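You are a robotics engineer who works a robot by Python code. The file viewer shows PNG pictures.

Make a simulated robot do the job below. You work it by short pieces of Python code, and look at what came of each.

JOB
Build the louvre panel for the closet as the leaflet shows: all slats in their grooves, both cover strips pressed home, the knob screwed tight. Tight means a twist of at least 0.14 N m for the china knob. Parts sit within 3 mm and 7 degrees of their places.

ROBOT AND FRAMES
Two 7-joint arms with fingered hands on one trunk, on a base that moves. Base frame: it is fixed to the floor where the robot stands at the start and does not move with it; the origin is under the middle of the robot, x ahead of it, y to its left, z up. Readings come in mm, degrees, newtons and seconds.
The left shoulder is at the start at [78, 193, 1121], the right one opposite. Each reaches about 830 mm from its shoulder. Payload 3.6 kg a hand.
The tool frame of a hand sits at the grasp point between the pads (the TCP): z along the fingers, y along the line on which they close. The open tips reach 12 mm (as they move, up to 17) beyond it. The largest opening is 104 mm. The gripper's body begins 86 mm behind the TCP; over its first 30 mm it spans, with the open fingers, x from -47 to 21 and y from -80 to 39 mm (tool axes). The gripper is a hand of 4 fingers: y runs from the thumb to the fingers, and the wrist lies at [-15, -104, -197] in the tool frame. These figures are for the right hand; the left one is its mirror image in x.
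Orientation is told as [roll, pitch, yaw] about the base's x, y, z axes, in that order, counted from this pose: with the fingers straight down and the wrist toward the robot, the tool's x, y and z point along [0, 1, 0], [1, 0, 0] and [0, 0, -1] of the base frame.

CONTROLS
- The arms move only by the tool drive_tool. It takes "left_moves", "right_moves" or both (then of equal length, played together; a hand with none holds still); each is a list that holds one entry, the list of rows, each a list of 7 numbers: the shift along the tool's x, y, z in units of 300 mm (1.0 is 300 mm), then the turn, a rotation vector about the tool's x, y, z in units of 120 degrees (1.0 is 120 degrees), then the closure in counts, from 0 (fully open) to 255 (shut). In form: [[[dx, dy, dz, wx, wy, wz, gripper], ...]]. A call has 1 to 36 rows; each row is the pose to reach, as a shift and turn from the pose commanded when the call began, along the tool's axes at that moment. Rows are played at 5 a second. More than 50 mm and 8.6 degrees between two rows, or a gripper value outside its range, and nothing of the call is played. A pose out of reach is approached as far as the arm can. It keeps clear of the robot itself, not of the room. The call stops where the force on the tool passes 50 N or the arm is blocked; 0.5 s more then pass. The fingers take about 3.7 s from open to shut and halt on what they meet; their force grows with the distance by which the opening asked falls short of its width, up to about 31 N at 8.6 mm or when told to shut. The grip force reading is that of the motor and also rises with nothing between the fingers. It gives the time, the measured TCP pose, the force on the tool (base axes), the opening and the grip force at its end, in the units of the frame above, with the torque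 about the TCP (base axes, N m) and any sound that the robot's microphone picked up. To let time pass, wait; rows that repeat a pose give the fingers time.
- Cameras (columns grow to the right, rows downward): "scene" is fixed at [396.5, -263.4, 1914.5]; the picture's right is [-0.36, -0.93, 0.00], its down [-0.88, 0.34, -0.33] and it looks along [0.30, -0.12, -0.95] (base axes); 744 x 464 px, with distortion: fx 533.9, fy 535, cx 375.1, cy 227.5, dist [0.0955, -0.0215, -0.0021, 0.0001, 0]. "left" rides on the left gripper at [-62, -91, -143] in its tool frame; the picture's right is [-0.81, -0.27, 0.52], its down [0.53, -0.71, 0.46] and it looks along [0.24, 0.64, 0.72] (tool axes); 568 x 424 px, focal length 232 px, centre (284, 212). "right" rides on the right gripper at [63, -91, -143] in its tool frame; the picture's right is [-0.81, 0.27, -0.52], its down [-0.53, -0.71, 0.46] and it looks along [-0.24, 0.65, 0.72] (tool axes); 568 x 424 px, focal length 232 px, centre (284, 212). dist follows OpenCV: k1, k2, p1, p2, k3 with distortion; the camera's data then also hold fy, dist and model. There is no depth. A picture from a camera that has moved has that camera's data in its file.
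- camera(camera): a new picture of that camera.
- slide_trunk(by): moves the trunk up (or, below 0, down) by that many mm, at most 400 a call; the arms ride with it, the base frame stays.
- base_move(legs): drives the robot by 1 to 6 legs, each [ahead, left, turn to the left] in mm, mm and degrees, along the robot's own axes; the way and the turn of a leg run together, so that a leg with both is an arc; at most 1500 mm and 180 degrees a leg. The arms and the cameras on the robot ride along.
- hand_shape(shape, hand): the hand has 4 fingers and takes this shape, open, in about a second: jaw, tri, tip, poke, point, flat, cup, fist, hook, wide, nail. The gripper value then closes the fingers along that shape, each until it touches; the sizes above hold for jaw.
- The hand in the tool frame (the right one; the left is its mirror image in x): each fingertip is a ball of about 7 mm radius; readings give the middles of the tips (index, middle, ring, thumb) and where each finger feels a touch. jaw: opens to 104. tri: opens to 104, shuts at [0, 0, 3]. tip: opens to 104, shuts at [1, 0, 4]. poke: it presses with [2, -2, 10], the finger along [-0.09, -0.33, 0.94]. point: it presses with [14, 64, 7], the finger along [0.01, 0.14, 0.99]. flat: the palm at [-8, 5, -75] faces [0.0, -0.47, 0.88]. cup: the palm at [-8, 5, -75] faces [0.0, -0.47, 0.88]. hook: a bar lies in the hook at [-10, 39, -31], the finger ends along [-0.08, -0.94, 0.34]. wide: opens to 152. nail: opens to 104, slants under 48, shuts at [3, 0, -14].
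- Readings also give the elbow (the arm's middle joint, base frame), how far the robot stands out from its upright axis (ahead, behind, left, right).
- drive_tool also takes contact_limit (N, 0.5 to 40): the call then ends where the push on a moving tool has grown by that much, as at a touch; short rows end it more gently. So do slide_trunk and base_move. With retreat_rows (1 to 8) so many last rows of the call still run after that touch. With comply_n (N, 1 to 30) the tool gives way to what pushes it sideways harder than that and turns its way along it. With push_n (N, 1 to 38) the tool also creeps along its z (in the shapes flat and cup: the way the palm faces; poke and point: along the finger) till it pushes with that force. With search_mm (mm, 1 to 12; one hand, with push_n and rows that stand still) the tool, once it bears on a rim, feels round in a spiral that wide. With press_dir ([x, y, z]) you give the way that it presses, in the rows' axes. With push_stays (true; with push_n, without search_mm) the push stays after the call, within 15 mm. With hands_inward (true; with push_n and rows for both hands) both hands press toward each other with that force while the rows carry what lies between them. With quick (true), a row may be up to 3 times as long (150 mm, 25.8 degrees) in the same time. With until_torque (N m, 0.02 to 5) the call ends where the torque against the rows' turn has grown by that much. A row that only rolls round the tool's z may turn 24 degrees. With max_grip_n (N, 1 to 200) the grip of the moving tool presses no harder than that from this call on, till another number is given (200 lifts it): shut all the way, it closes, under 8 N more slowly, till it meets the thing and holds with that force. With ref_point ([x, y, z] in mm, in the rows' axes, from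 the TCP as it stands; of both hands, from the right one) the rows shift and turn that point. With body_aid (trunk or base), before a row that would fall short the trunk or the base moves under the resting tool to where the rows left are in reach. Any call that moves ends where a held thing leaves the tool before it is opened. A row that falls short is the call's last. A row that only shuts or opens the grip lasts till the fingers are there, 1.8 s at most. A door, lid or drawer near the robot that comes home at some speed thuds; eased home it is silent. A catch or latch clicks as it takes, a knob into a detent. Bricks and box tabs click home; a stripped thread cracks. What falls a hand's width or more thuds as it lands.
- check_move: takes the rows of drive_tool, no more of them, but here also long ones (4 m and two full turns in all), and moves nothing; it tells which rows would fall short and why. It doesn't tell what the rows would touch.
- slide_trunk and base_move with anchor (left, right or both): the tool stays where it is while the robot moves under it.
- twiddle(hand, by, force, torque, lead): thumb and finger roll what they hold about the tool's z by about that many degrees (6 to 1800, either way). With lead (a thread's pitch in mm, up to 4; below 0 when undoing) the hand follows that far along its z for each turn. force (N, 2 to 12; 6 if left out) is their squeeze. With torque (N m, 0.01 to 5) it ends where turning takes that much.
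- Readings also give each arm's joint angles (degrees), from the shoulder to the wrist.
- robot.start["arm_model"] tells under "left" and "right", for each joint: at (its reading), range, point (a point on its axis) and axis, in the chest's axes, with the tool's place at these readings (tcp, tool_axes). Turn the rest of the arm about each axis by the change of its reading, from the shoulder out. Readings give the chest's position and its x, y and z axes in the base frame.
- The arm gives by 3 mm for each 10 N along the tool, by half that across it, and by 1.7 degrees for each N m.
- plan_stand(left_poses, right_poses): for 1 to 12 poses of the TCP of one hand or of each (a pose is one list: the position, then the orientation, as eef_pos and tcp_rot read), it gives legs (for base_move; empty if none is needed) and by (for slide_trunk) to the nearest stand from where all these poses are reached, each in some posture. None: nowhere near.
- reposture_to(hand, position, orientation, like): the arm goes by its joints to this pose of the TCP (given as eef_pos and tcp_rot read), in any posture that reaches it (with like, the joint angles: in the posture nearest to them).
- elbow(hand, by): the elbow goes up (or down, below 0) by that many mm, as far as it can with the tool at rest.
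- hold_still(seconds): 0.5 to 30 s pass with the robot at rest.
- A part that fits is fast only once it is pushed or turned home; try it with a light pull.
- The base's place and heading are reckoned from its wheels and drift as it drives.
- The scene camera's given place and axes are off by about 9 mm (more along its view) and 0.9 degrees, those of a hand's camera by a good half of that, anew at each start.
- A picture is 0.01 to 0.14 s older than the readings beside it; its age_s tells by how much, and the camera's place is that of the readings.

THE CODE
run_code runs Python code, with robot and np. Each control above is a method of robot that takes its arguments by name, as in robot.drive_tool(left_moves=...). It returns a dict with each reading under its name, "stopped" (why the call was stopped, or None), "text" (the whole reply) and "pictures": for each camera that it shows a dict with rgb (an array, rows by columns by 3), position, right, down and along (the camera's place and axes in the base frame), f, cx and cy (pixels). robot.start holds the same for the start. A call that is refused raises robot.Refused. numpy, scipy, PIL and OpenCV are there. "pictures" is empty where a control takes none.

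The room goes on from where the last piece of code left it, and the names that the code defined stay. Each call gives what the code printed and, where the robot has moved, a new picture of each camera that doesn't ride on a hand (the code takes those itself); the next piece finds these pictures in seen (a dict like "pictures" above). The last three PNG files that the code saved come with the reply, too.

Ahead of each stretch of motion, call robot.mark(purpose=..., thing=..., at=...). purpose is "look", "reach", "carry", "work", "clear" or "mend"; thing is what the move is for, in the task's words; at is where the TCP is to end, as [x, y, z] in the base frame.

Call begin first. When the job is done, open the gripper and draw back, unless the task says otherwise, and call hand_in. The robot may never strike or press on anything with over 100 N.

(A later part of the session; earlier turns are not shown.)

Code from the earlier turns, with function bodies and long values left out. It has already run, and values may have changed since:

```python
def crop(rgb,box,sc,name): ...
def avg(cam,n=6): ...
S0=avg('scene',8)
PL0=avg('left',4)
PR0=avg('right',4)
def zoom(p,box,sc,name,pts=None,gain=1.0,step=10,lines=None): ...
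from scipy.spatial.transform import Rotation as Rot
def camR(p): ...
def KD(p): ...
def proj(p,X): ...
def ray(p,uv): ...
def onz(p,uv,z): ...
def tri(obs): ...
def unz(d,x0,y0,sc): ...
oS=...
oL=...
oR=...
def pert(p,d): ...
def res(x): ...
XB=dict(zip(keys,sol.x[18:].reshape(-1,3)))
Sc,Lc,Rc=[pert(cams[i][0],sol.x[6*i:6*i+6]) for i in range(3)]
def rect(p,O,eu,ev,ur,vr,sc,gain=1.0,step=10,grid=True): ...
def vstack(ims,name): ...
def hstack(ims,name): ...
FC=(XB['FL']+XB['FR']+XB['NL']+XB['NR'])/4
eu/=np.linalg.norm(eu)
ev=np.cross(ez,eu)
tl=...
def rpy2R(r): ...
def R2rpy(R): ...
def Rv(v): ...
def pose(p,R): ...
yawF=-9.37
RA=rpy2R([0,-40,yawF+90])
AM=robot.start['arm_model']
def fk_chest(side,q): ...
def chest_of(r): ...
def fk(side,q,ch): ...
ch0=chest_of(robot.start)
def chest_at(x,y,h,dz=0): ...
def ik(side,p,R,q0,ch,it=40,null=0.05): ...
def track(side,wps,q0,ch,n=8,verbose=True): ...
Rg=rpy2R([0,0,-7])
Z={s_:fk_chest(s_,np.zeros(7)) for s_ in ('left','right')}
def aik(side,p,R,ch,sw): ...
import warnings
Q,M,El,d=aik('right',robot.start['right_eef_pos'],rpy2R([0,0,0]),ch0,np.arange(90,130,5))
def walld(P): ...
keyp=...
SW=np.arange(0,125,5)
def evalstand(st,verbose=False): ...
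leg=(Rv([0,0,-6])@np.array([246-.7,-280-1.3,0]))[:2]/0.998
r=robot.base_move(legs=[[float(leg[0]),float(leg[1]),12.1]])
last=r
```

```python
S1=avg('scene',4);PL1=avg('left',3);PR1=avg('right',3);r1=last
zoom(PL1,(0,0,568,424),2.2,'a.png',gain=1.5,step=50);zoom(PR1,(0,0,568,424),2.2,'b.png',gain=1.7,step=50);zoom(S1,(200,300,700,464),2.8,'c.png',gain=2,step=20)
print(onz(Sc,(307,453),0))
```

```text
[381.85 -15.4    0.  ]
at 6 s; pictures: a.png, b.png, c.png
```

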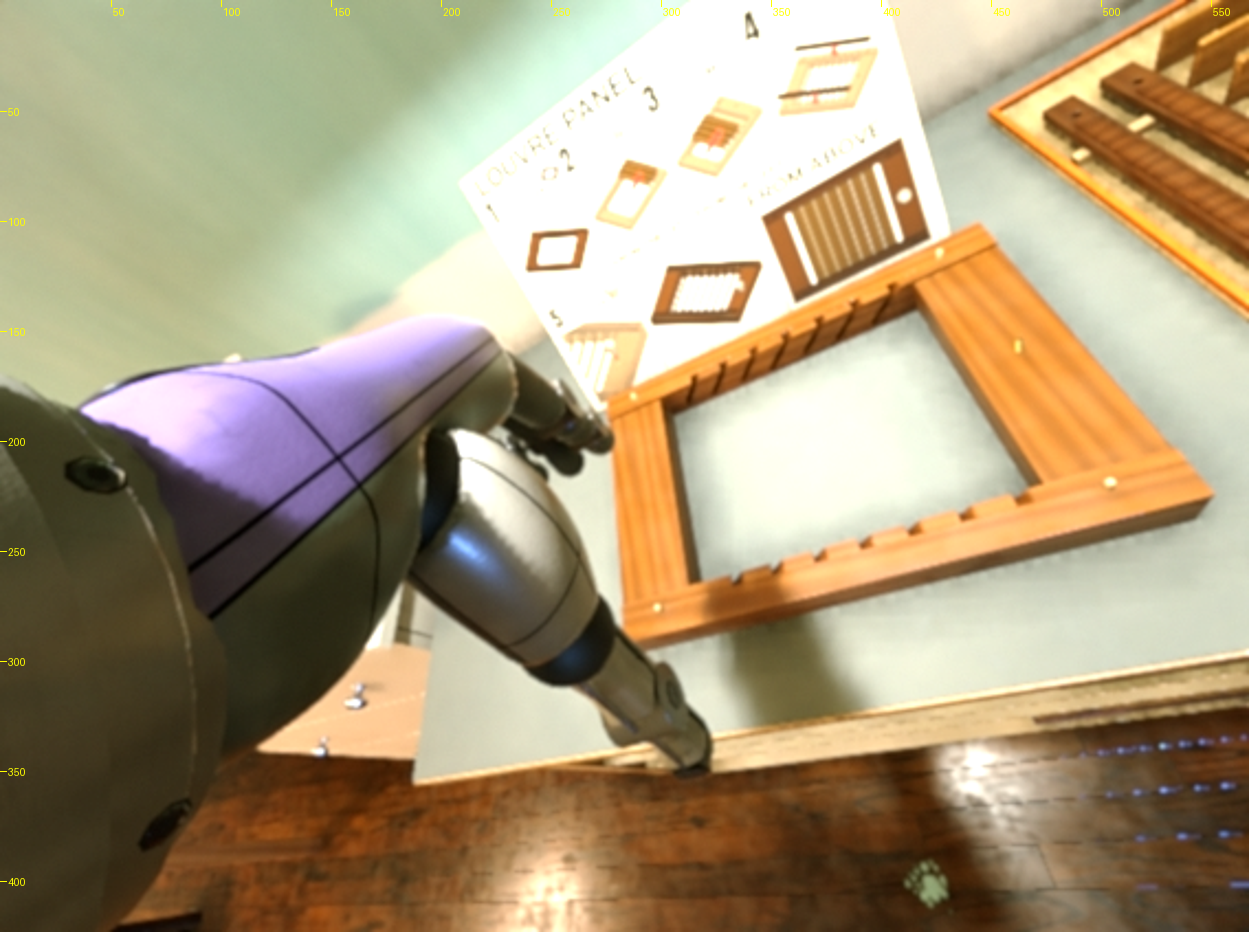

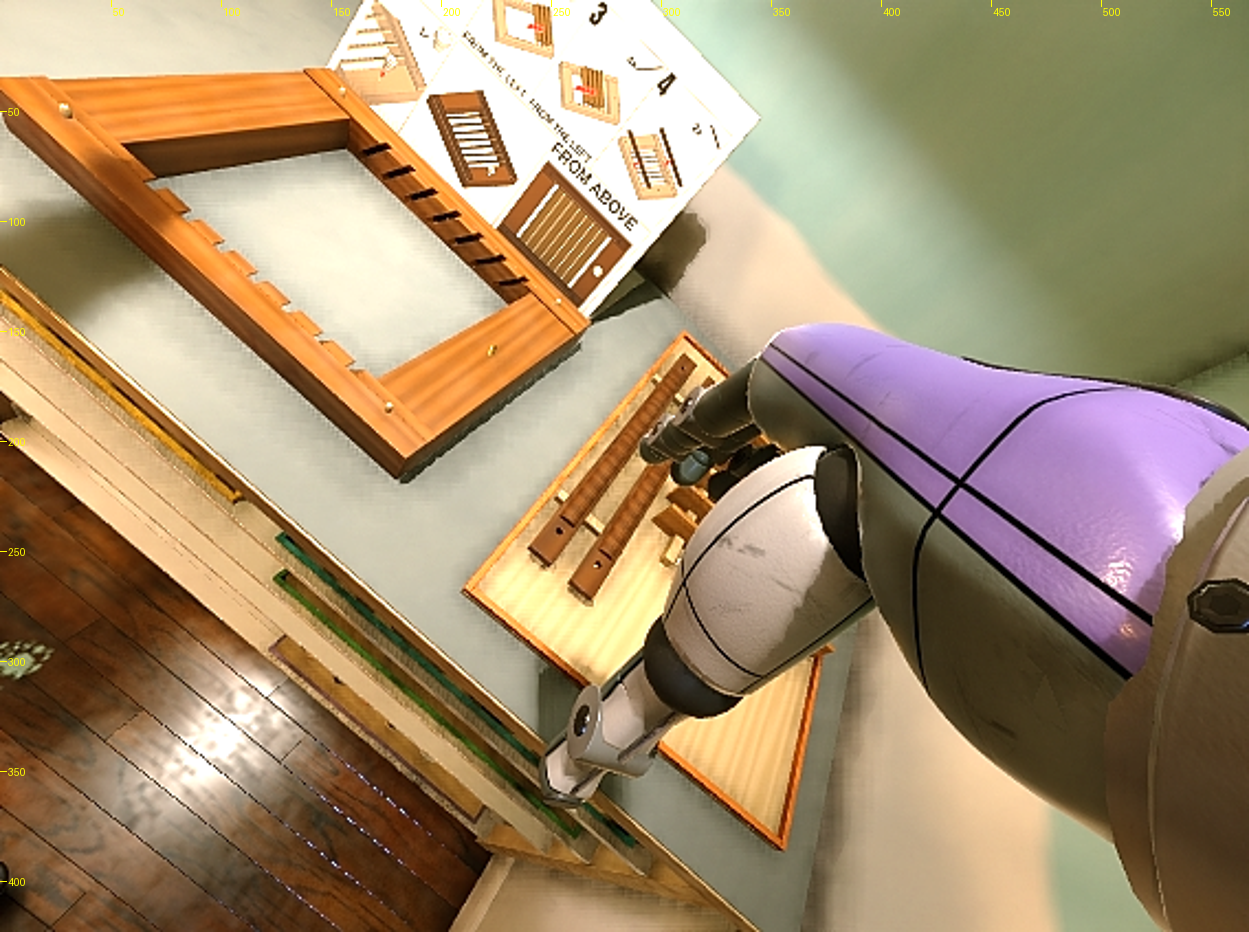

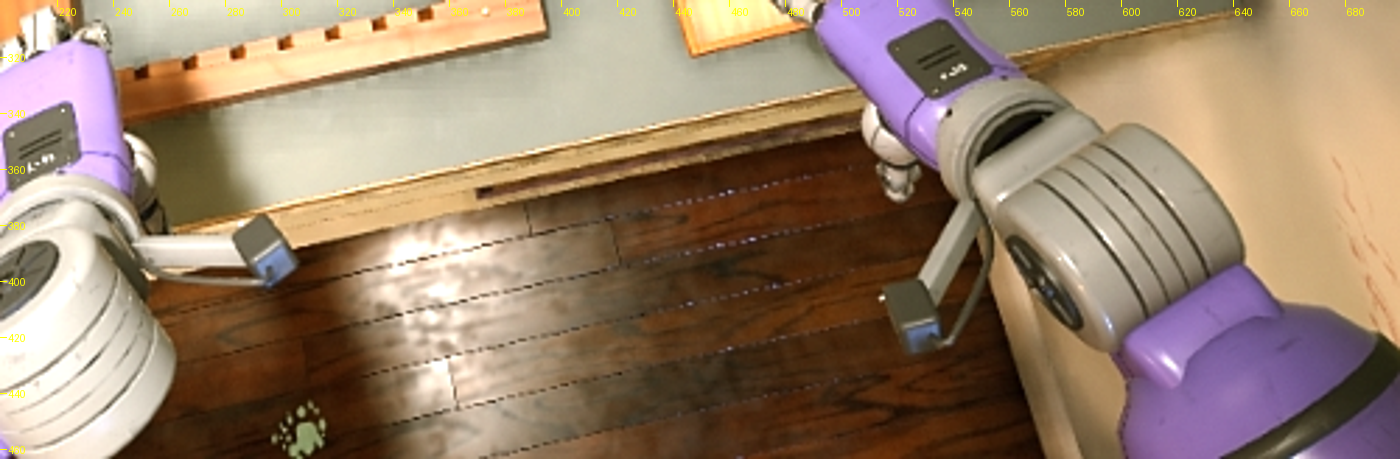

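```python
import time
bx,by,bh=last['robot x, y, heading']
qs=[[120,0,0,22,0,0,0],[30,85,0,22,0,0,0],[-60,10,0,22,0,0,0]]
def probe(a,l,t=0):
    o=np.array([bx,by,0])+Rv([0,0,bh])@[a,l,0]; ch=chest_at(o[0],o[1],bh+t)
    P={s_:[pose(*fk(s_,q,ch)[:2]) for q in qs] for s_ in ('left','right')}
    r=robot.plan_stand(left_poses=P['left'],right_poses=P['right'])
    return np.round(o[:2]),r['text'].replace('\n',' ')
t0=time.time()
for a,l in [(0,0),(75,0),(150,0),(0,-75),(75,-75),(150,-75),(0,-150),(75,-150),(150,-150),(150,-225),(75,-225),(225,-75)]:
    print(a,l,*probe(a,l),round(time.time()-t0))
    if time.time()-t0>100: break
```

```text
0 0 [  82. -108.] legs: None by: None 0
75 0 [ 156. -103.] legs: None by: None 0
150 0 [231. -97.] legs: None by: None 0
0 -75 [  87. -183.] legs: None by: None 0
75 -75 [ 162. -178.] legs: None by: None 1
150 -75 [ 237. -172.] legs: None by: None 1
0 -150 [  93. -258.] legs: None by: None 1
75 -150 [ 168. -252.] legs: None by: None 1
150 -150 [ 243. -247.] legs: None by: None 1
150 -225 [ 249. -321.] legs: None by: None 1
75 -225 [ 174. -327.] legs: None by: None 1
225 -75 [ 312. -166.] legs: None by: None 1
at 6 s; pictures: scene
```

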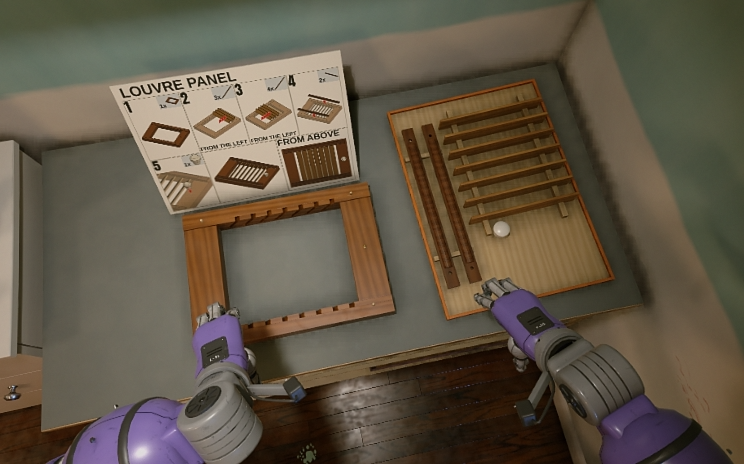

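```python
def ps(P,L=None):
    r=robot.plan_stand(right_poses=P) if L is None else robot.plan_stand(right_poses=P,left_poses=L)
    o=None
    if r.get('legs'): o=np.round((np.array([bx,by,0])+Rv([0,0,bh])@[r['legs'][0][0],r['legs'][0][1],0])[:2])
    return r['text'].replace('\n',' '),o
for nm,p,R in keyp: print(nm,*ps([pose(p,R)]))
print('all',*ps([pose(p,R) for nm,p,R in keyp]))
print('slats',*ps([pose(p,R) for nm,p,R in keyp[:5]]))
for x in (-100,100,300,500,700):
    for y in (-900,-1000,-1100,-1200):
        print(x,y,*ps([pose([x,y,950],rpy2R([0,0,np.degrees(np.arctan2(y+300,x-150))]))]))
```

```text
g1 legs: [[150.0, -75.0, 0.0]] by: 0.0 [ 237. -172.]
g1u legs: [[150.0, -75.0, 0.0]] by: 0.0 [ 237. -172.]
g7 legs: [[150.0, -150.0, 0.0]] by: -200.0 [ 243. -247.]
i1 legs: [[150.0, -75.0, 0.0]] by: 0.0 [ 237. -172.]
i7 legs: [[150.0, 0.0, 0.0]] by: 0.0 [231. -97.]
str1 legs: [[150.0, -150.0, 0.0]] by: -100.0 [ 243. -247.]
str2 legs: [[150.0, -150.0, 0.0]] by: -100.0 [ 243. -247.]
far legs: [[150.0, 0.0, 0.0]] by: 0.0 [231. -97.]
near legs: [] by: 0.0 None
farL legs: [[150.0, 0.0, 0.0], [0.0, 0.0, 15.0]] by: 0.0 [231. -97.]
all legs: [[150.0, -150.0, 0.0], [0.0, 0.0, 15.0]] by: 0.0 [ 243. -247.]
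slats legs: [[150.0, -150.0, 0.0]] by: -100.0 [ 243. -247.]
-100 -900 legs: [[150.0, -150.0, 0.0], [0.0, 0.0, -30.0]] by: 0.0 [ 243. -247.]
-100 -1000 legs: [[150.0, -150.0, 0.0], [0.0, 0.0, -30.0]] by: 0.0 [ 243. -247.]
-100 -1100 legs: None by: None None
-100 -1200 legs: None by: None None
100 -900 legs: [[150.0, -150.0, 0.0]] by: 0.0 [ 243. -247.]
100 -1000 legs: [[150.0, -150.0, 0.0], [0.0, 0.0, -15.0]] by: 0.0 [ 243. -247.]
100 -1100 legs: [[150.0, -150.0, 0.0], [0.0, 0.0, -30.0]] by: 0.0 [ 243. -247.]
100 -1200 legs: None by: None None
300 -900 legs: [[150.0, -75.0, 0.0]] by: 0.0 [ 237. -172.]
300 -1000 legs: [[150.0, -150.0, 0.0]] by: 0.0 [ 243. -247.]
300 -1100 legs: [[150.0, -150.0, 0.0], [0.0, 0.0, -15.0]] by: 0.0 [ 243. -247.]
300 -1200 legs: None by: None None
500 -900 legs: [[150.0, -75.0, 0.0]] by: 0.0 [ 237. -172.]
500 -1000 legs: [[150.0, -150.0, 0.0]] by: 0.0 [ 243. -247.]
500 -1100 legs: None by: None None
500 -1200 legs: None by: None None
700 -900 legs: [[150.0, -150.0, 0.0]] by: 0.0 [ 243. -247.]
700 -1000 legs: None by: None None
700 -1100 legs: None by: None None
700 -1200 legs: None by: None None
at 6 s; pictures: scene
```

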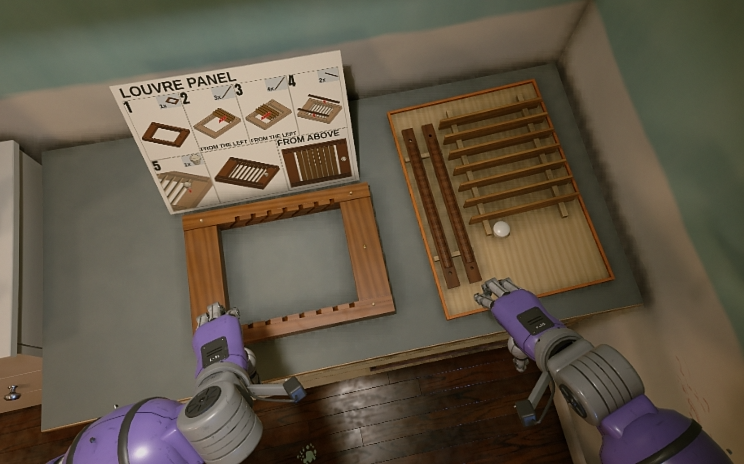

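```python
robot.mark(purpose='reach',thing='slats',at=[660,-585,1076])
r=robot.base_move(legs=[[152,-15,0],[-7,-138,6]])
print(r['text']); last=r
```

```text
time: 9.1
left_eef_pos: [727.5, -206.4, 1093.4]
left_tcp_rot: [0.0, 0.0, 10.2]
left_contact_force: [-0.1, -0.3, 0.0]
left_wrist_torque: [-0.01, -0.02, -0.01]
left_width: 103.7
left_finger_force: 0.0
left_shape: jaw
left_fingertips: [[-5.9, 57.3, 3.0], [10.8, 59.4, 3.3], [28.3, 60.2, 0.1], [-0.1, -59.3, 2.8]]
left_joint angles: [131.7, 14.3, -69.1, 105.9, -112.3, 109.0, -97.0]
left_elbow: [578.9, 56.1, 1187.2]
right_eef_pos: [656.5, -590.9, 1076.3]
right_tcp_rot: [0.1, 0.0, 10.2]
right_contact_force: [-0.1, -0.4, 0.0]
right_wrist_torque: [0.06, 0.0, -0.01]
right_width: 103.7
right_finger_force: 0.1
right_shape: jaw
right_fingertips: [[6.7, 57.2, 2.9], [-11.3, 59.0, 3.8], [-28.6, 59.4, -0.3], [0.3, -58.6, 1.7]]
right_joint angles: [76.1, 133.8, -36.5, 127.0, 118.8, -48.1, 7.9]
right_elbow: [270.4, -681.9, 1284.0]
trunk travel left (down, up): [-354.0, 182.0]
robot x, y, heading: [244.1, -246.4, 10.0]
stands out: [559.0, 272.0, 304.0, 507.0]
chest position: [304.6, -240.7, 1130.9]
chest axes: [[0.8405, 0.15, -0.5207], [-0.1755, 0.9845, 0.0003], [0.5127, 0.0911, 0.8537]]
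stops so far: 1
at 9 s; pictures: scene
```

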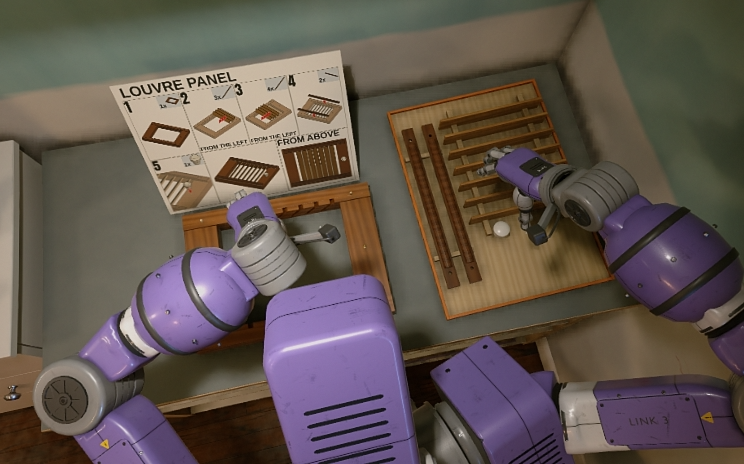

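```python
S2=avg('scene',4);PL2=avg('left',4);PR2=avg('right',4);r2=last
zoom(PL2,(0,0,568,424),2.4,'a.png',gain=1.1,step=50);zoom(PR2,(0,0,568,424),2.4,'b.png',gain=1.3,step=50)
ch=chest_of(last)
evalstand((244,-246,10),True)
for nm,p,r in (('PR0',PR0,robot.start),('PR1',PR1,r1),('PR2',PR2,r2)):
    Rt=rpy2R(r['right_tcp_rot']); print(Rt.T@(p['position']-np.array(r['right_eef_pos'])),np.round(Rot.from_matrix(Rt.T@camR(p)).as_rotvec(degrees=True),3))
print(last['right_eef_pos'],last['right_tcp_rot'],list(PR2['right']))
```

```text
g1 d 376 br 0 sw 45 [  8.  42.  51. 114.  53. -83.  -0.] [ 327. -657.  915.] ok sw [(0, np.int64(0), np.int64(100)), (1, np.int64(0), np.int64(100)), (2, np.int64(70), np.int64(120)), (3, np.int64(70), np.int64(120))] min wall 125
g1u d 369 br 0 sw 50 [  3.  51.  57. 116.  60. -85.   6.] [ 330. -687.  955.] ok sw [(0, np.int64(10), np.int64(90)), (1, np.int64(10), np.int64(90)), (2, np.int64(65), np.int64(120)), (3, np.int64(65), np.int64(120))] min wall 125
g7 d 569 br 0 sw 40 [ 77.  52.  -7.  50.  48. -66. -12.] [ 552. -636. 1005.] ok sw [(0, np.int64(0), np.int64(120)), (1, np.int64(5), np.int64(40)), (2, np.int64(105), np.int64(120))] min wall 217
i1 d 411 br 0 sw 35 [ 37.  32.   7. 105. 103. -75. -63.] [ 435. -581.  863.] ok sw [(0, np.int64(0), np.int64(120)), (1, np.int64(0), np.int64(120)), (2, np.int64(120), np.int64(120)), (3, np.int64(115), np.int64(120))] min wall 186
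i7 d 442 br 0 sw 40 [ 60.  26. -34.  97.  90. -45. -51.] [ 532. -512.  880.] ok sw [(0, np.int64(0), np.int64(120)), (1, np.int64(0), np.int64(120)), (2, np.int64(115), np.int64(115)), (3, np.int64(115), np.int64(115))] min wall 327
str1 d 478 br 1 sw 100 [110.  77. -95.  86. -54.  62. 102.] [ 500. -699. 1100.] ok sw [(0, np.int64(30), np.int64(115)), (1, np.int64(30), np.int64(115)), (2, np.int64(105), np.int64(120)), (3, np.int64(105), np.int64(120))] min wall 183
str2 d 496 br 1 sw 100 [106.  79. -89.  80. -52.  67.  95.] [ 488. -705. 1098.] ok sw [(0, np.int64(30), np.int64(115)), (1, np.int64(30), np.int64(115)), (2, np.int64(105), np.int64(120)), (3, np.int64(105), np.int64(120))] min wall 176
far d 468 br 0 sw 100 [ 122.   25. -103.   89.   52.  -76.   93.] [ 663. -475. 1116.] ok sw [(0, np.int64(0), np.int64(120)), (1, np.int64(0), np.int64(120))] min wall 421
near d 309 br 0 sw 105 [ 128.   12. -110.  130.   58. -100.  139.] [ 666. -405. 1145.] ok sw [(0, np.int64(90), np.int64(120)), (1, np.int64(90), np.int64(120))] min wall 468
farL d 553 br 0 sw 85 [113.   5. -88.  58.  59. -57.  41.] [ 659. -366. 1079.] ok sw [(0, np.int64(0), np.int64(120)), (1, np.int64(30), np.int64(120))] min wall 535
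[  61.31  -91.99 -143.49] [-33.51  48.33 142.5 ]
[  62.05  -93.41 -142.7 ] [-33.34  48.3  142.42]
[  59.    -91.04 -143.  ] [-33.54  48.24 142.51]
[656.5, -590.9, 1076.3] [0.1, 0.0, 10.2] [np.float64(0.413), np.float64(-0.7497), np.float64(0.5173)]
at 9 s; pictures: a.png, b.png
```

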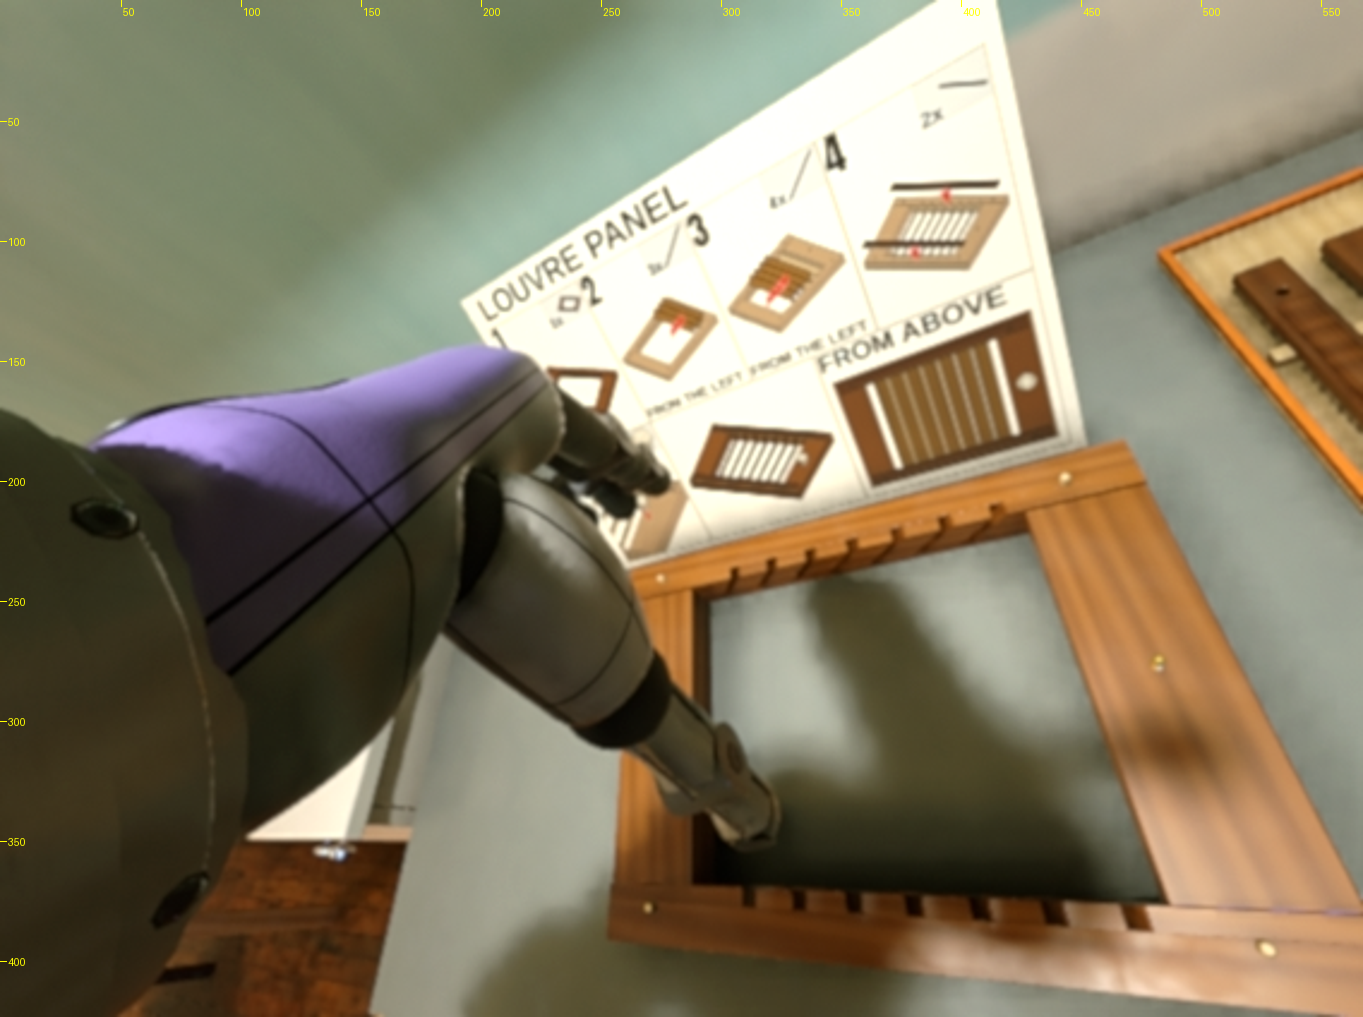

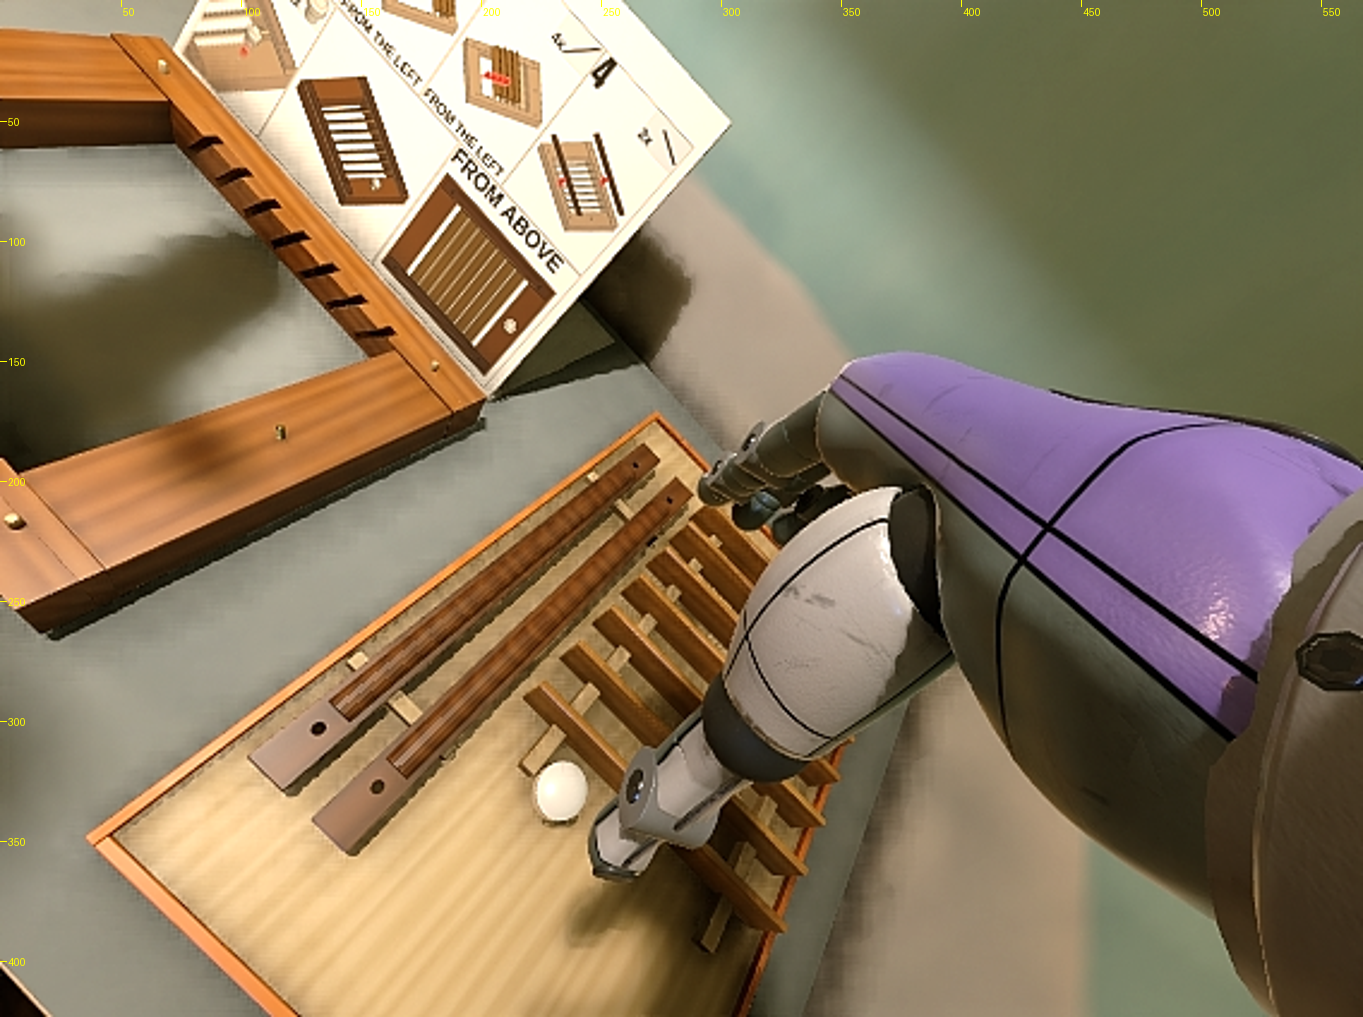

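```python
for a,b in ((PL0,PR0),(PL1,PR1),(PL2,PR2)):
    print(a['position'],b['position'],np.linalg.norm(a['position']-b['position']),camR(b).T@(a['position']-b['position']),np.round(camR(b)[2],4)*100,np.round(camR(a)[2],4)*100)
print(robot.camera(camera='right')['pictures']['right']['position'])
zoom(PR2,(0,0,220,280),5,'a.png',gain=1.2);zoom(PR2,(90,160,370,410),5,'b.png',gain=1.3);zoom(PL2,(245,95,568,424),4,'c.png',gain=1.2)
```

```text
[ 391.3 -104.3 1236.9] [ 253.6 -346.9 1219.9] 279.4728072639626 [-150.02 -235.13   17.73] [ 51.71 -45.68 -72.39] [-51.78 -45.59 -72.39]
[ 481.  -181.3 1238.2] [ 359.9 -434.3 1218.9] 281.15244974924195 [-148.17 -238.3    17.48] [ 51.73 -45.58 -72.44] [-51.84 -45.59 -72.35]
[ 650.5 -284.7 1237.2] [ 556.5 -549.2 1219.4] 281.2704925867625 [-150.25 -237.15   17.36] [ 51.72 -45.58 -72.44] [-51.79 -45.49 -72.44]
[ 556.5 -549.2 1219.4]
at 9 s; pictures: a.png, b.png, c.png
```

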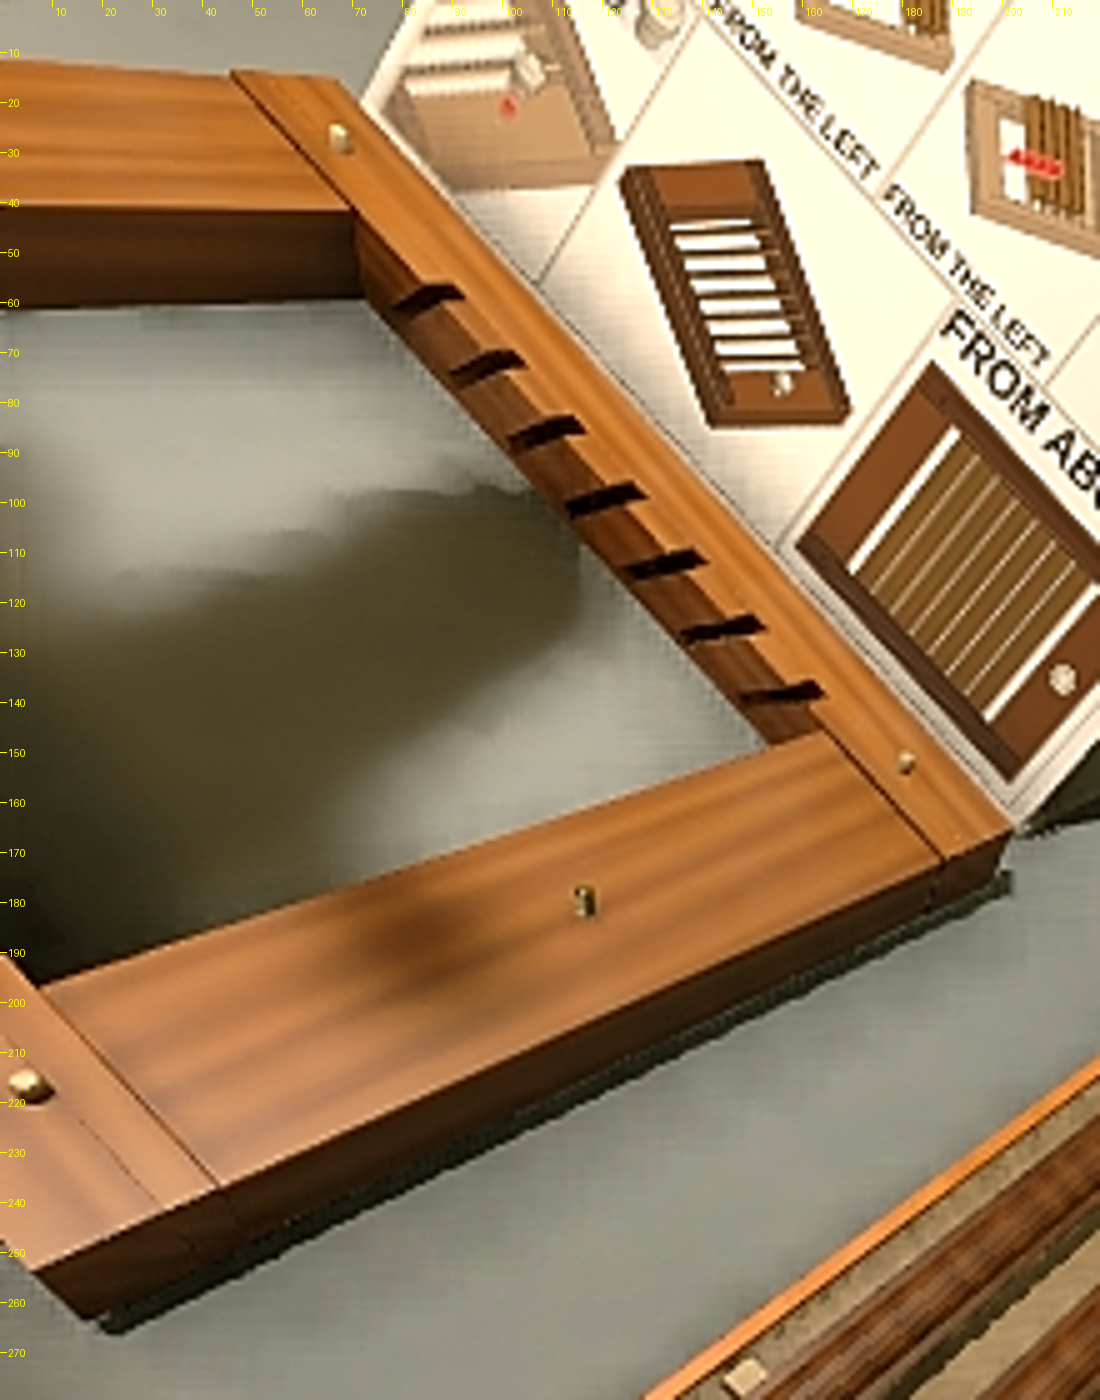

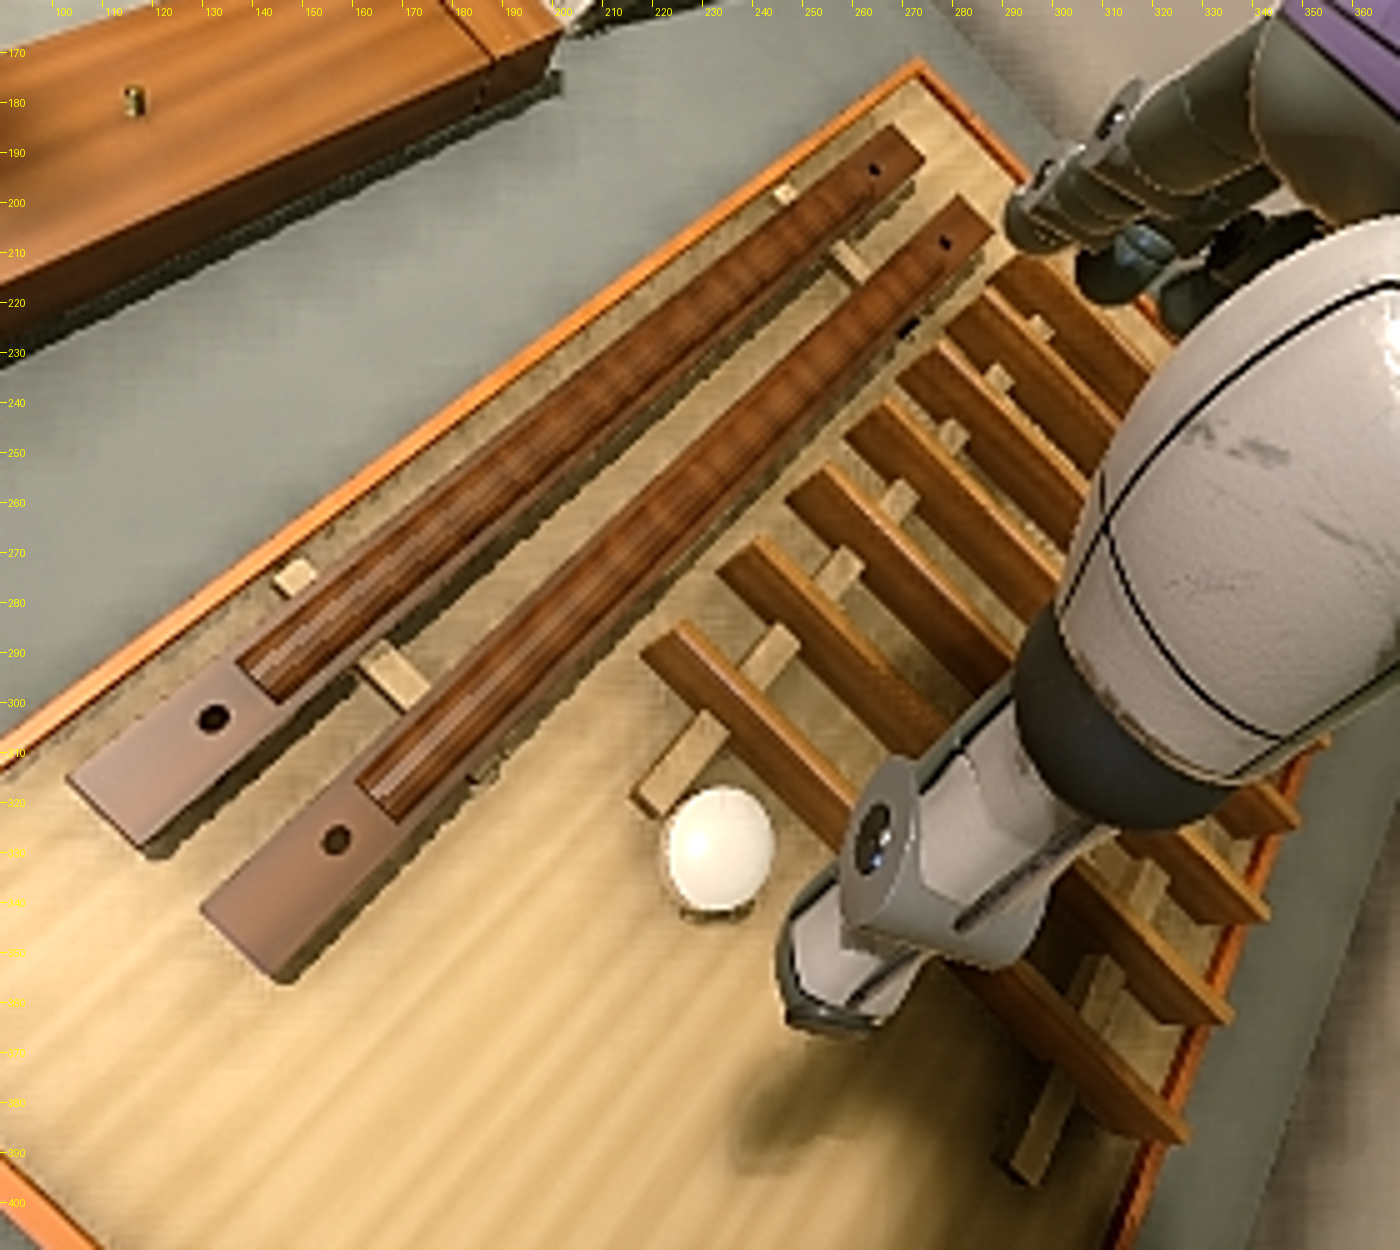

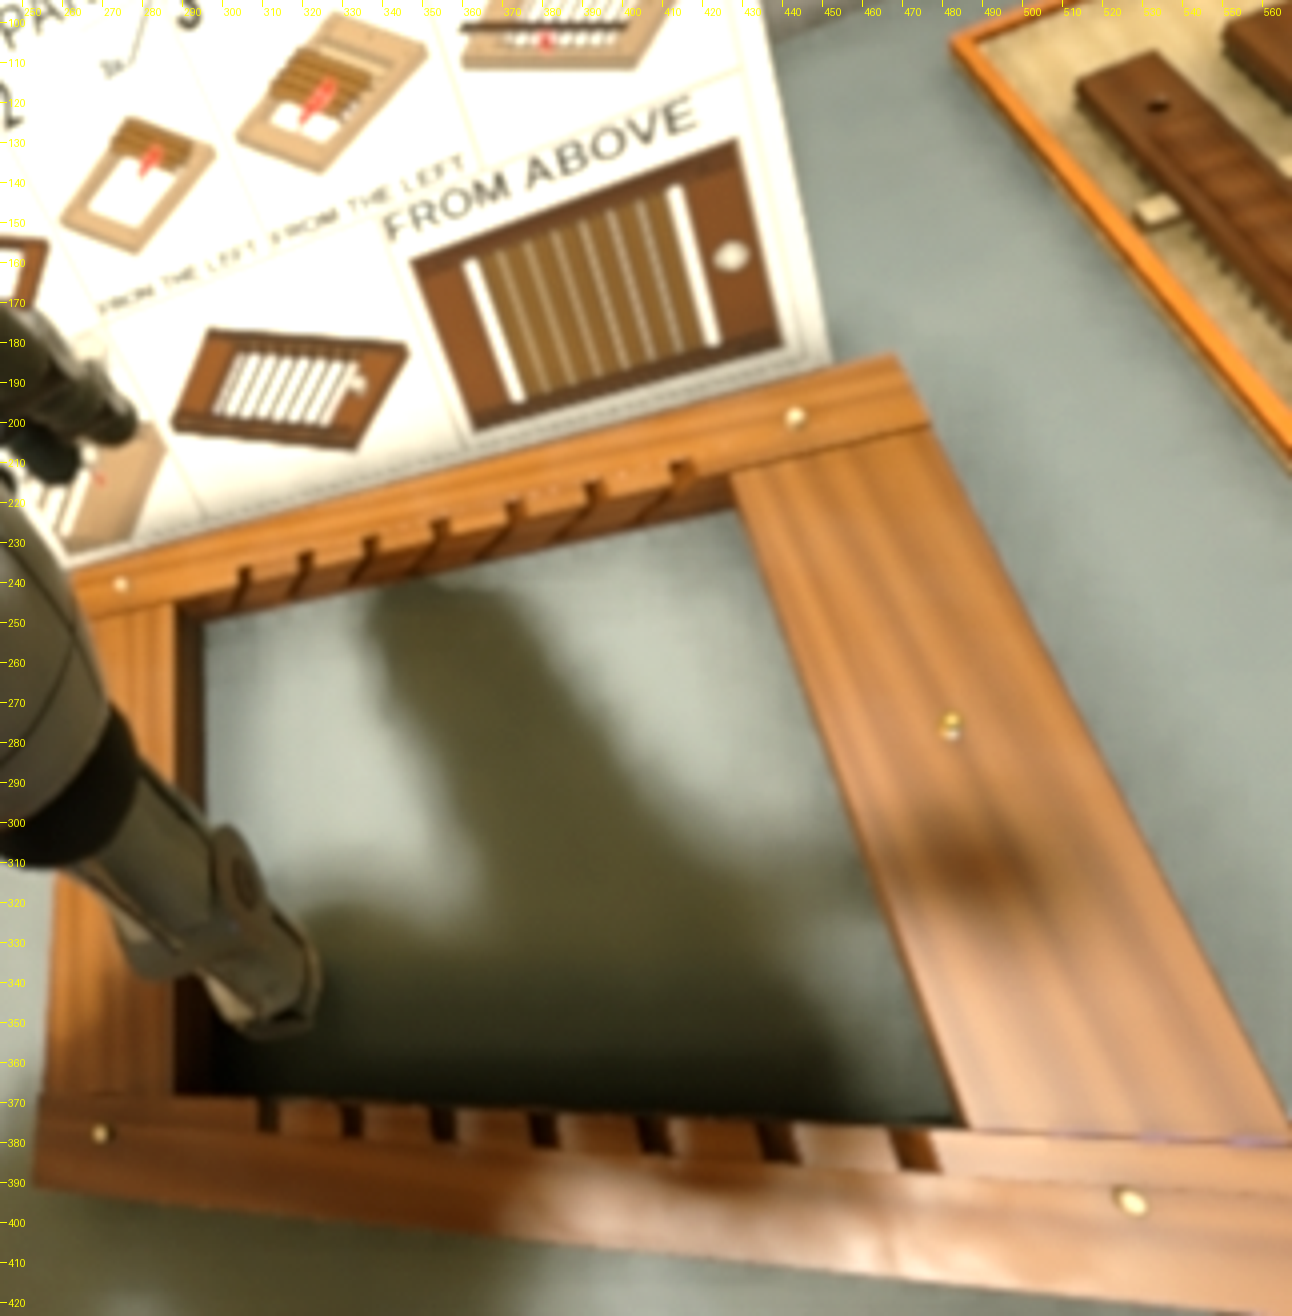

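```python
import copy
PAR={};PRI={}
def addpar(n,v,s,v0=None):
    PAR[n]=np.atleast_1d(np.array(v,float)); PRI[n]=(PAR[n].copy() if v0 is None else np.array(v0,float),np.broadcast_to(np.array(s,float),PAR[n].shape).copy())
def tool_of(r,side): return np.array(r[side+'_eef_pos'],float),rpy2R(r[side+'_tcp_rot'])
MNT={}
for side,pp in (('left',(PL0,PL1,PL2)),('right',(PR0,PR1,PR2))):
    Rs=[tool_of(r,side)[1].T@camR(p) for p,r in zip(pp,(robot.start,r1,r2))]
    MNT[side]=(np.array([-62.2,-91.2,-143.3]) if side=='left' else np.array([62.5,-91.2,-143.]),Rot.from_matrix(np.array(Rs)).mean().as_matrix())
    addpar('m_'+side,np.zeros(6),[3,3,4,.35,.35,.35])
addpar('m_scene',np.zeros(6),[8,8,9,.6,.6,.6]); addpar('odo',np.zeros(3),[8,8,1])
PICS={};OBS=[]
def addpic(name,p,cam,r=None,stand=2):
    d=dict(p=p,cam=cam,stand=stand,r=r)
    if cam!='scene':
        t,R=tool_of(r,cam); R2=camR(p)@MNT[cam][1].T
        R=Rot.from_matrix(np.array([R,R2])).mean().as_matrix(); t=(t+p['position']-R@MNT[cam][0])/2
        d['t'],d['R']=t,R; addpar('e_'+name,np.zeros(6),[.7,.7,.7,.06,.06,.06])
    PICS[name]=d
def toolp(name,P=None):
    P=P or PAR; d=PICS[name]; e=P['e_'+name]; t=d['t']+e[:3]; R=Rv(e[3:])@d['R']
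    if d['stand']==0:
        Ro=Rv([0,0,P['odo'][2]]); t=Ro@t+[P['odo'][0],P['odo'][1],0]; R=Ro@R
    return t,R
def C(name,P=None):
    P=P or PAR; d=PICS[name]; m=P['m_'+d['cam']]
    if d['cam']=='scene': return pert(d['p'],m)
    t,R=toolp(name,P); q=dict(d['p']); mp,mR=MNT[d['cam']]
    q['position']=t+R@(mp+mR@m[:3]); q['right'],q['down'],q['along']=(R@mR@Rv(m[3:])).T
    return q
def camdeps(name):
    d=PICS[name]; s={'m_'+d['cam']}
    if d['cam']!='scene':
        s.add('e_'+name)
        if d['stand']==0:s.add('odo')
    return s
class Rec(dict):
    def __init__(s,*a): super().__init__(*a); s.used=set()
    def __getitem__(s,k): s.used.add(k); return super().__getitem__(k)
def addobs(tag,f):
    global OBS
    OBS[:]=[o for o in OBS if o['tag']!=tag]
    R_=Rec(PAR); f(R_); OBS.append(dict(tag=tag,f=f,deps=R_.used))
def solve(free=None,it=6,obs=None,c=2.0):
    obs=obs or OBS
    free=[k for k in (free or PAR) if any(k in o['deps'] for o in obs)]; obs=[o for o in obs if o['deps']&set(free)]
    idx={};n=0
    for k in free: idx[k]=slice(n,n+len(PAR[k])); n+=len(PAR[k])
    for _ in range(it):
        H=np.zeros((n,n));g=np.zeros(n)
        for k in free:
            w=1/PRI[k][1]**2; H[idx[k],idx[k]]+=np.diag(w); g[idx[k]]+=w*(PAR[k]-PRI[k][0])
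        for o in obs:
            r0=o['f'](PAR); cols=[];J=[]
            for k in o['deps']:
                if k not in idx: continue
                for j in range(len(PAR[k])):
                    PAR[k][j]+=1e-3; J.append((o['f'](PAR)-r0)/1e-3); PAR[k][j]-=1e-3; cols.append(idx[k].start+j)
            J=np.array(J); w=1/(1+(r0/c)**2)
            H[np.ix_(cols,cols)]+=(J*w)@J.T; g[cols]+=(J*w)@r0
        dx=-np.linalg.solve(H,g)
        for k in free: PAR[k]+=dx[idx[k]]
        if abs(dx).max()<2e-3: break
    sd=np.sqrt(np.diag(np.linalg.inv(H)))
    return {k:sd[idx[k]] for k in free}
# models
addpar('F',[749.4,-195.3,843.2,-9.37],[30,30,30,5])
addpar('Fd',[200,144,110,132,38,1.5],[5,5,5,5,5,2])   # L,Wo,Wi,Ui,H,drop
addpar('G',[14,34,9.7,10.3,40],[3,1,2,2,4])
addpar('pin',[160,124,6,166,3.5],[3,3,3,3,3])
def Fax(P=None):
    F=(P or PAR)['F']; a=np.radians(F[3]); return F[:3],np.array([[np.sin(a),-np.cos(a),0],[np.cos(a),np.sin(a),0],[0,0,1]]).T
def F2W(X,P=None): o,R=Fax(P); return o+np.array(X,float)@R.T
def W2F(X,P=None): o,R=Fax(P); return (np.array(X,float)-o)@R
addpar('T',[686,-710,851,-7,40],[30,30,30,5,1]); addpar('Sd',[238,40,6],[5,4,1.5])
def Tax(P=None):
    F=(P or PAR)['T']; a=np.radians(F[3]); return F[:3],np.array([[np.sin(a),-np.cos(a),0],[np.cos(a),np.sin(a),0],[0,0,1]]).T
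def T2W(X,P=None): o,R=Tax(P); return o+np.array(X,float)@R.T
for k in ('tFL','tNL','tNR','h1F','h2F','h1N','h2N','s1FL','s1FR','s2FL','s2FR'): addpar(k,XB[k][:2],50)
addpar('zt',[815,827],50); addpar('knob',[659,-646,835],50)
def PT(k,P):
    if k=='knob': return P[k]
    if k in PAR and len(k)>2: return np.r_[P[k],P['zt'][0 if k[0]=='t' else 1]]
    if len(k)==1: return T2W([P['Sd'][0]/2*(1 if k.isupper() else -1),P['T'][4]*'gfedcba'.index(k.lower()),0],P)
    if k in('gb','ab'): return T2W([-P['Sd'][0]/2,P['T'][4]*'gfedcba'.index(k[0])-P['Sd'][2]/2,-P['Sd'][1]],P)
    if k=='stud': return F2W([P['pin'][3],0,P['pin'][4]],P)
    su=1 if 'R' in k else -1; sv=1 if 'F' in k else -1; D=P['Fd']
    if k[0]=='p': return F2W([su*P['pin'][0],sv*P['pin'][1],P['pin'][2]],P)
    z=-D[4] if k[-1]=='b' else 0
    return F2W([su*D[3],sv*D[2],z] if k[0]=='i' else [su*D[0],sv*D[1],z],P)
def addpts(name,o,sig=.5):
    ks=list(o); uv=np.array([o[k] for k in ks])
    addobs('pts_'+name,lambda P:((proj(C(name,P),[PT(k,P) for k in ks])-uv)/sig).ravel())
oR2=unz(dict(pFL=(341,138),pFR=(906,762),pNR=(27,1084),stud=(583,899),FL=(335,78),FR=(1012,828),NR=(32,1273),NRb=(85,1321),iFLb=(364,298)),0,0,5)
oR2.update(unz(dict(tFL=(918,58),h1F=(874,169),h2F=(945,242),h1N=(213,718),h2N=(336,839),s1FL=(889,123),s1FR=(925,158),s2FL=(959,194),s2FR=(994,231),g=(683,624),G=(1187,1137),f=(758,539),F=(1230,1016),e=(824,464),E=(1268,913),d=(884,399),D=(1298,822),knob=(720,849),gb=(641,654)),90,160,5)); oR2['tNL']=np.array([35.3,349.1])
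oL2=unz(dict(pFL=(121,583),pFR=(796,416),pNL=(100,1134),pNR=(1132,1202),stud=(952,726),FR=(895,352),NL=(33,1186),tFL=(949,37),h1F=(1157,105),s1FL=(1079,78),s1FR=(1155,49),iFLb=(204,619)),245,95,4)
oS.update(tl)
addpic('S0',S0,'scene');addpic('L0',PL0,'left',robot.start,0);addpic('R0',PR0,'right',robot.start,0);addpic('L2',PL2,'left',r2);addpic('R2',PR2,'right',r2)
for n,o in (('S0',oS),('L0',oL),('R0',oR),('L2',oL2),('R2',oR2)): addpts(n,o)
sd=solve(it=15)
def show(sd,ks=None):
    for k in ks or sd: print(k,PAR[k],'+-',sd.get(k))
show(sd)
for o in OBS: print(o['tag'],np.std(o['f'](PAR)))
```

```text
m_left [-0.35  2.12 -2.57  0.03  0.12  0.06] +- [2.27 2.22 2.73 0.16 0.17 0.18]
m_right [ 0.39 -0.46  1.83  0.27 -0.01  0.06] +- [2.23 2.29 2.67 0.14 0.15 0.17]
m_scene [-2.49 -8.31  1.75  0.34  0.07  0.15] +- [4.04 4.17 4.79 0.2  0.19 0.22]
odo [ 3.67 -1.73 -0.21] +- [2.06 2.04 0.09]
F [ 753.75 -199.31  841.51   -9.52] +- [2.76 2.65 3.63 0.22]
Fd [200.05 144.32 110.74 132.34  37.18   1.5 ] +- [1.22 0.9  0.8  0.9  0.66 2.  ]
pin [160.34 123.88   6.27 166.09   3.34] +- [0.99 0.78 0.51 1.07 0.88]
T [ 689.2  -717.18  843.93   -6.98   40.24] +- [2.87 3.02 3.99 0.24 0.28]
Sd [239.62  35.93   5.29] +- [1.67 1.83 1.26]
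tFL [1025.22 -531.18] +- [3.93 2.93]
tNL [ 526.68 -469.09] +- [2.49 2.33]
tNR [ 483.43 -828.26] +- [3.11 3.69]
h1F [ 931.49 -550.93] +- [3.41 2.73]
h2F [ 925.95 -598.03] +- [3.48 2.87]
h1N [ 612.8 -511.4] +- [2.5  2.35]
h2N [ 606.79 -558.33] +- [2.53 2.45]
s1FL [ 961.33 -542.48] +- [3.54 2.78]
s1FR [ 958.41 -566.84] +- [3.54 2.83]
s2FL [ 956.22 -589.69] +- [3.61 2.91]
s2FR [ 953.03 -614.05] +- [3.62 2.97]
zt [813.37 826.25] +- [3.91 3.78]
knob [ 662.21 -652.56  828.32] +- [ 4.49  4.98 14.34]
e_L0 [ 0.13  0.3   0.36  0.01 -0.02  0.01] +- [0.64 0.64 0.62 0.06 0.06 0.06]
e_R0 [-0.1  -0.31 -0.06 -0.   -0.01 -0.01] +- [0.64 0.64 0.6  0.05 0.06 0.06]
e_L2 [-0.21 -0.28 -0.34 -0.01  0.02 -0.01] +- [0.64 0.64 0.61 0.06 0.06 0.06]
e_R2 [0.1  0.32 0.04 0.   0.   0.01] +- [0.64 0.64 0.6  0.05 0.06 0.05]
pts_S0 0.4199254877906617
pts_L0 0.6488961550397943
pts_R0 0.6976997770365517
pts_L2 0.6089462109979574
pts_R2 0.5193531397560353
at 9 s; pictures: none, as the robot has not moved
```

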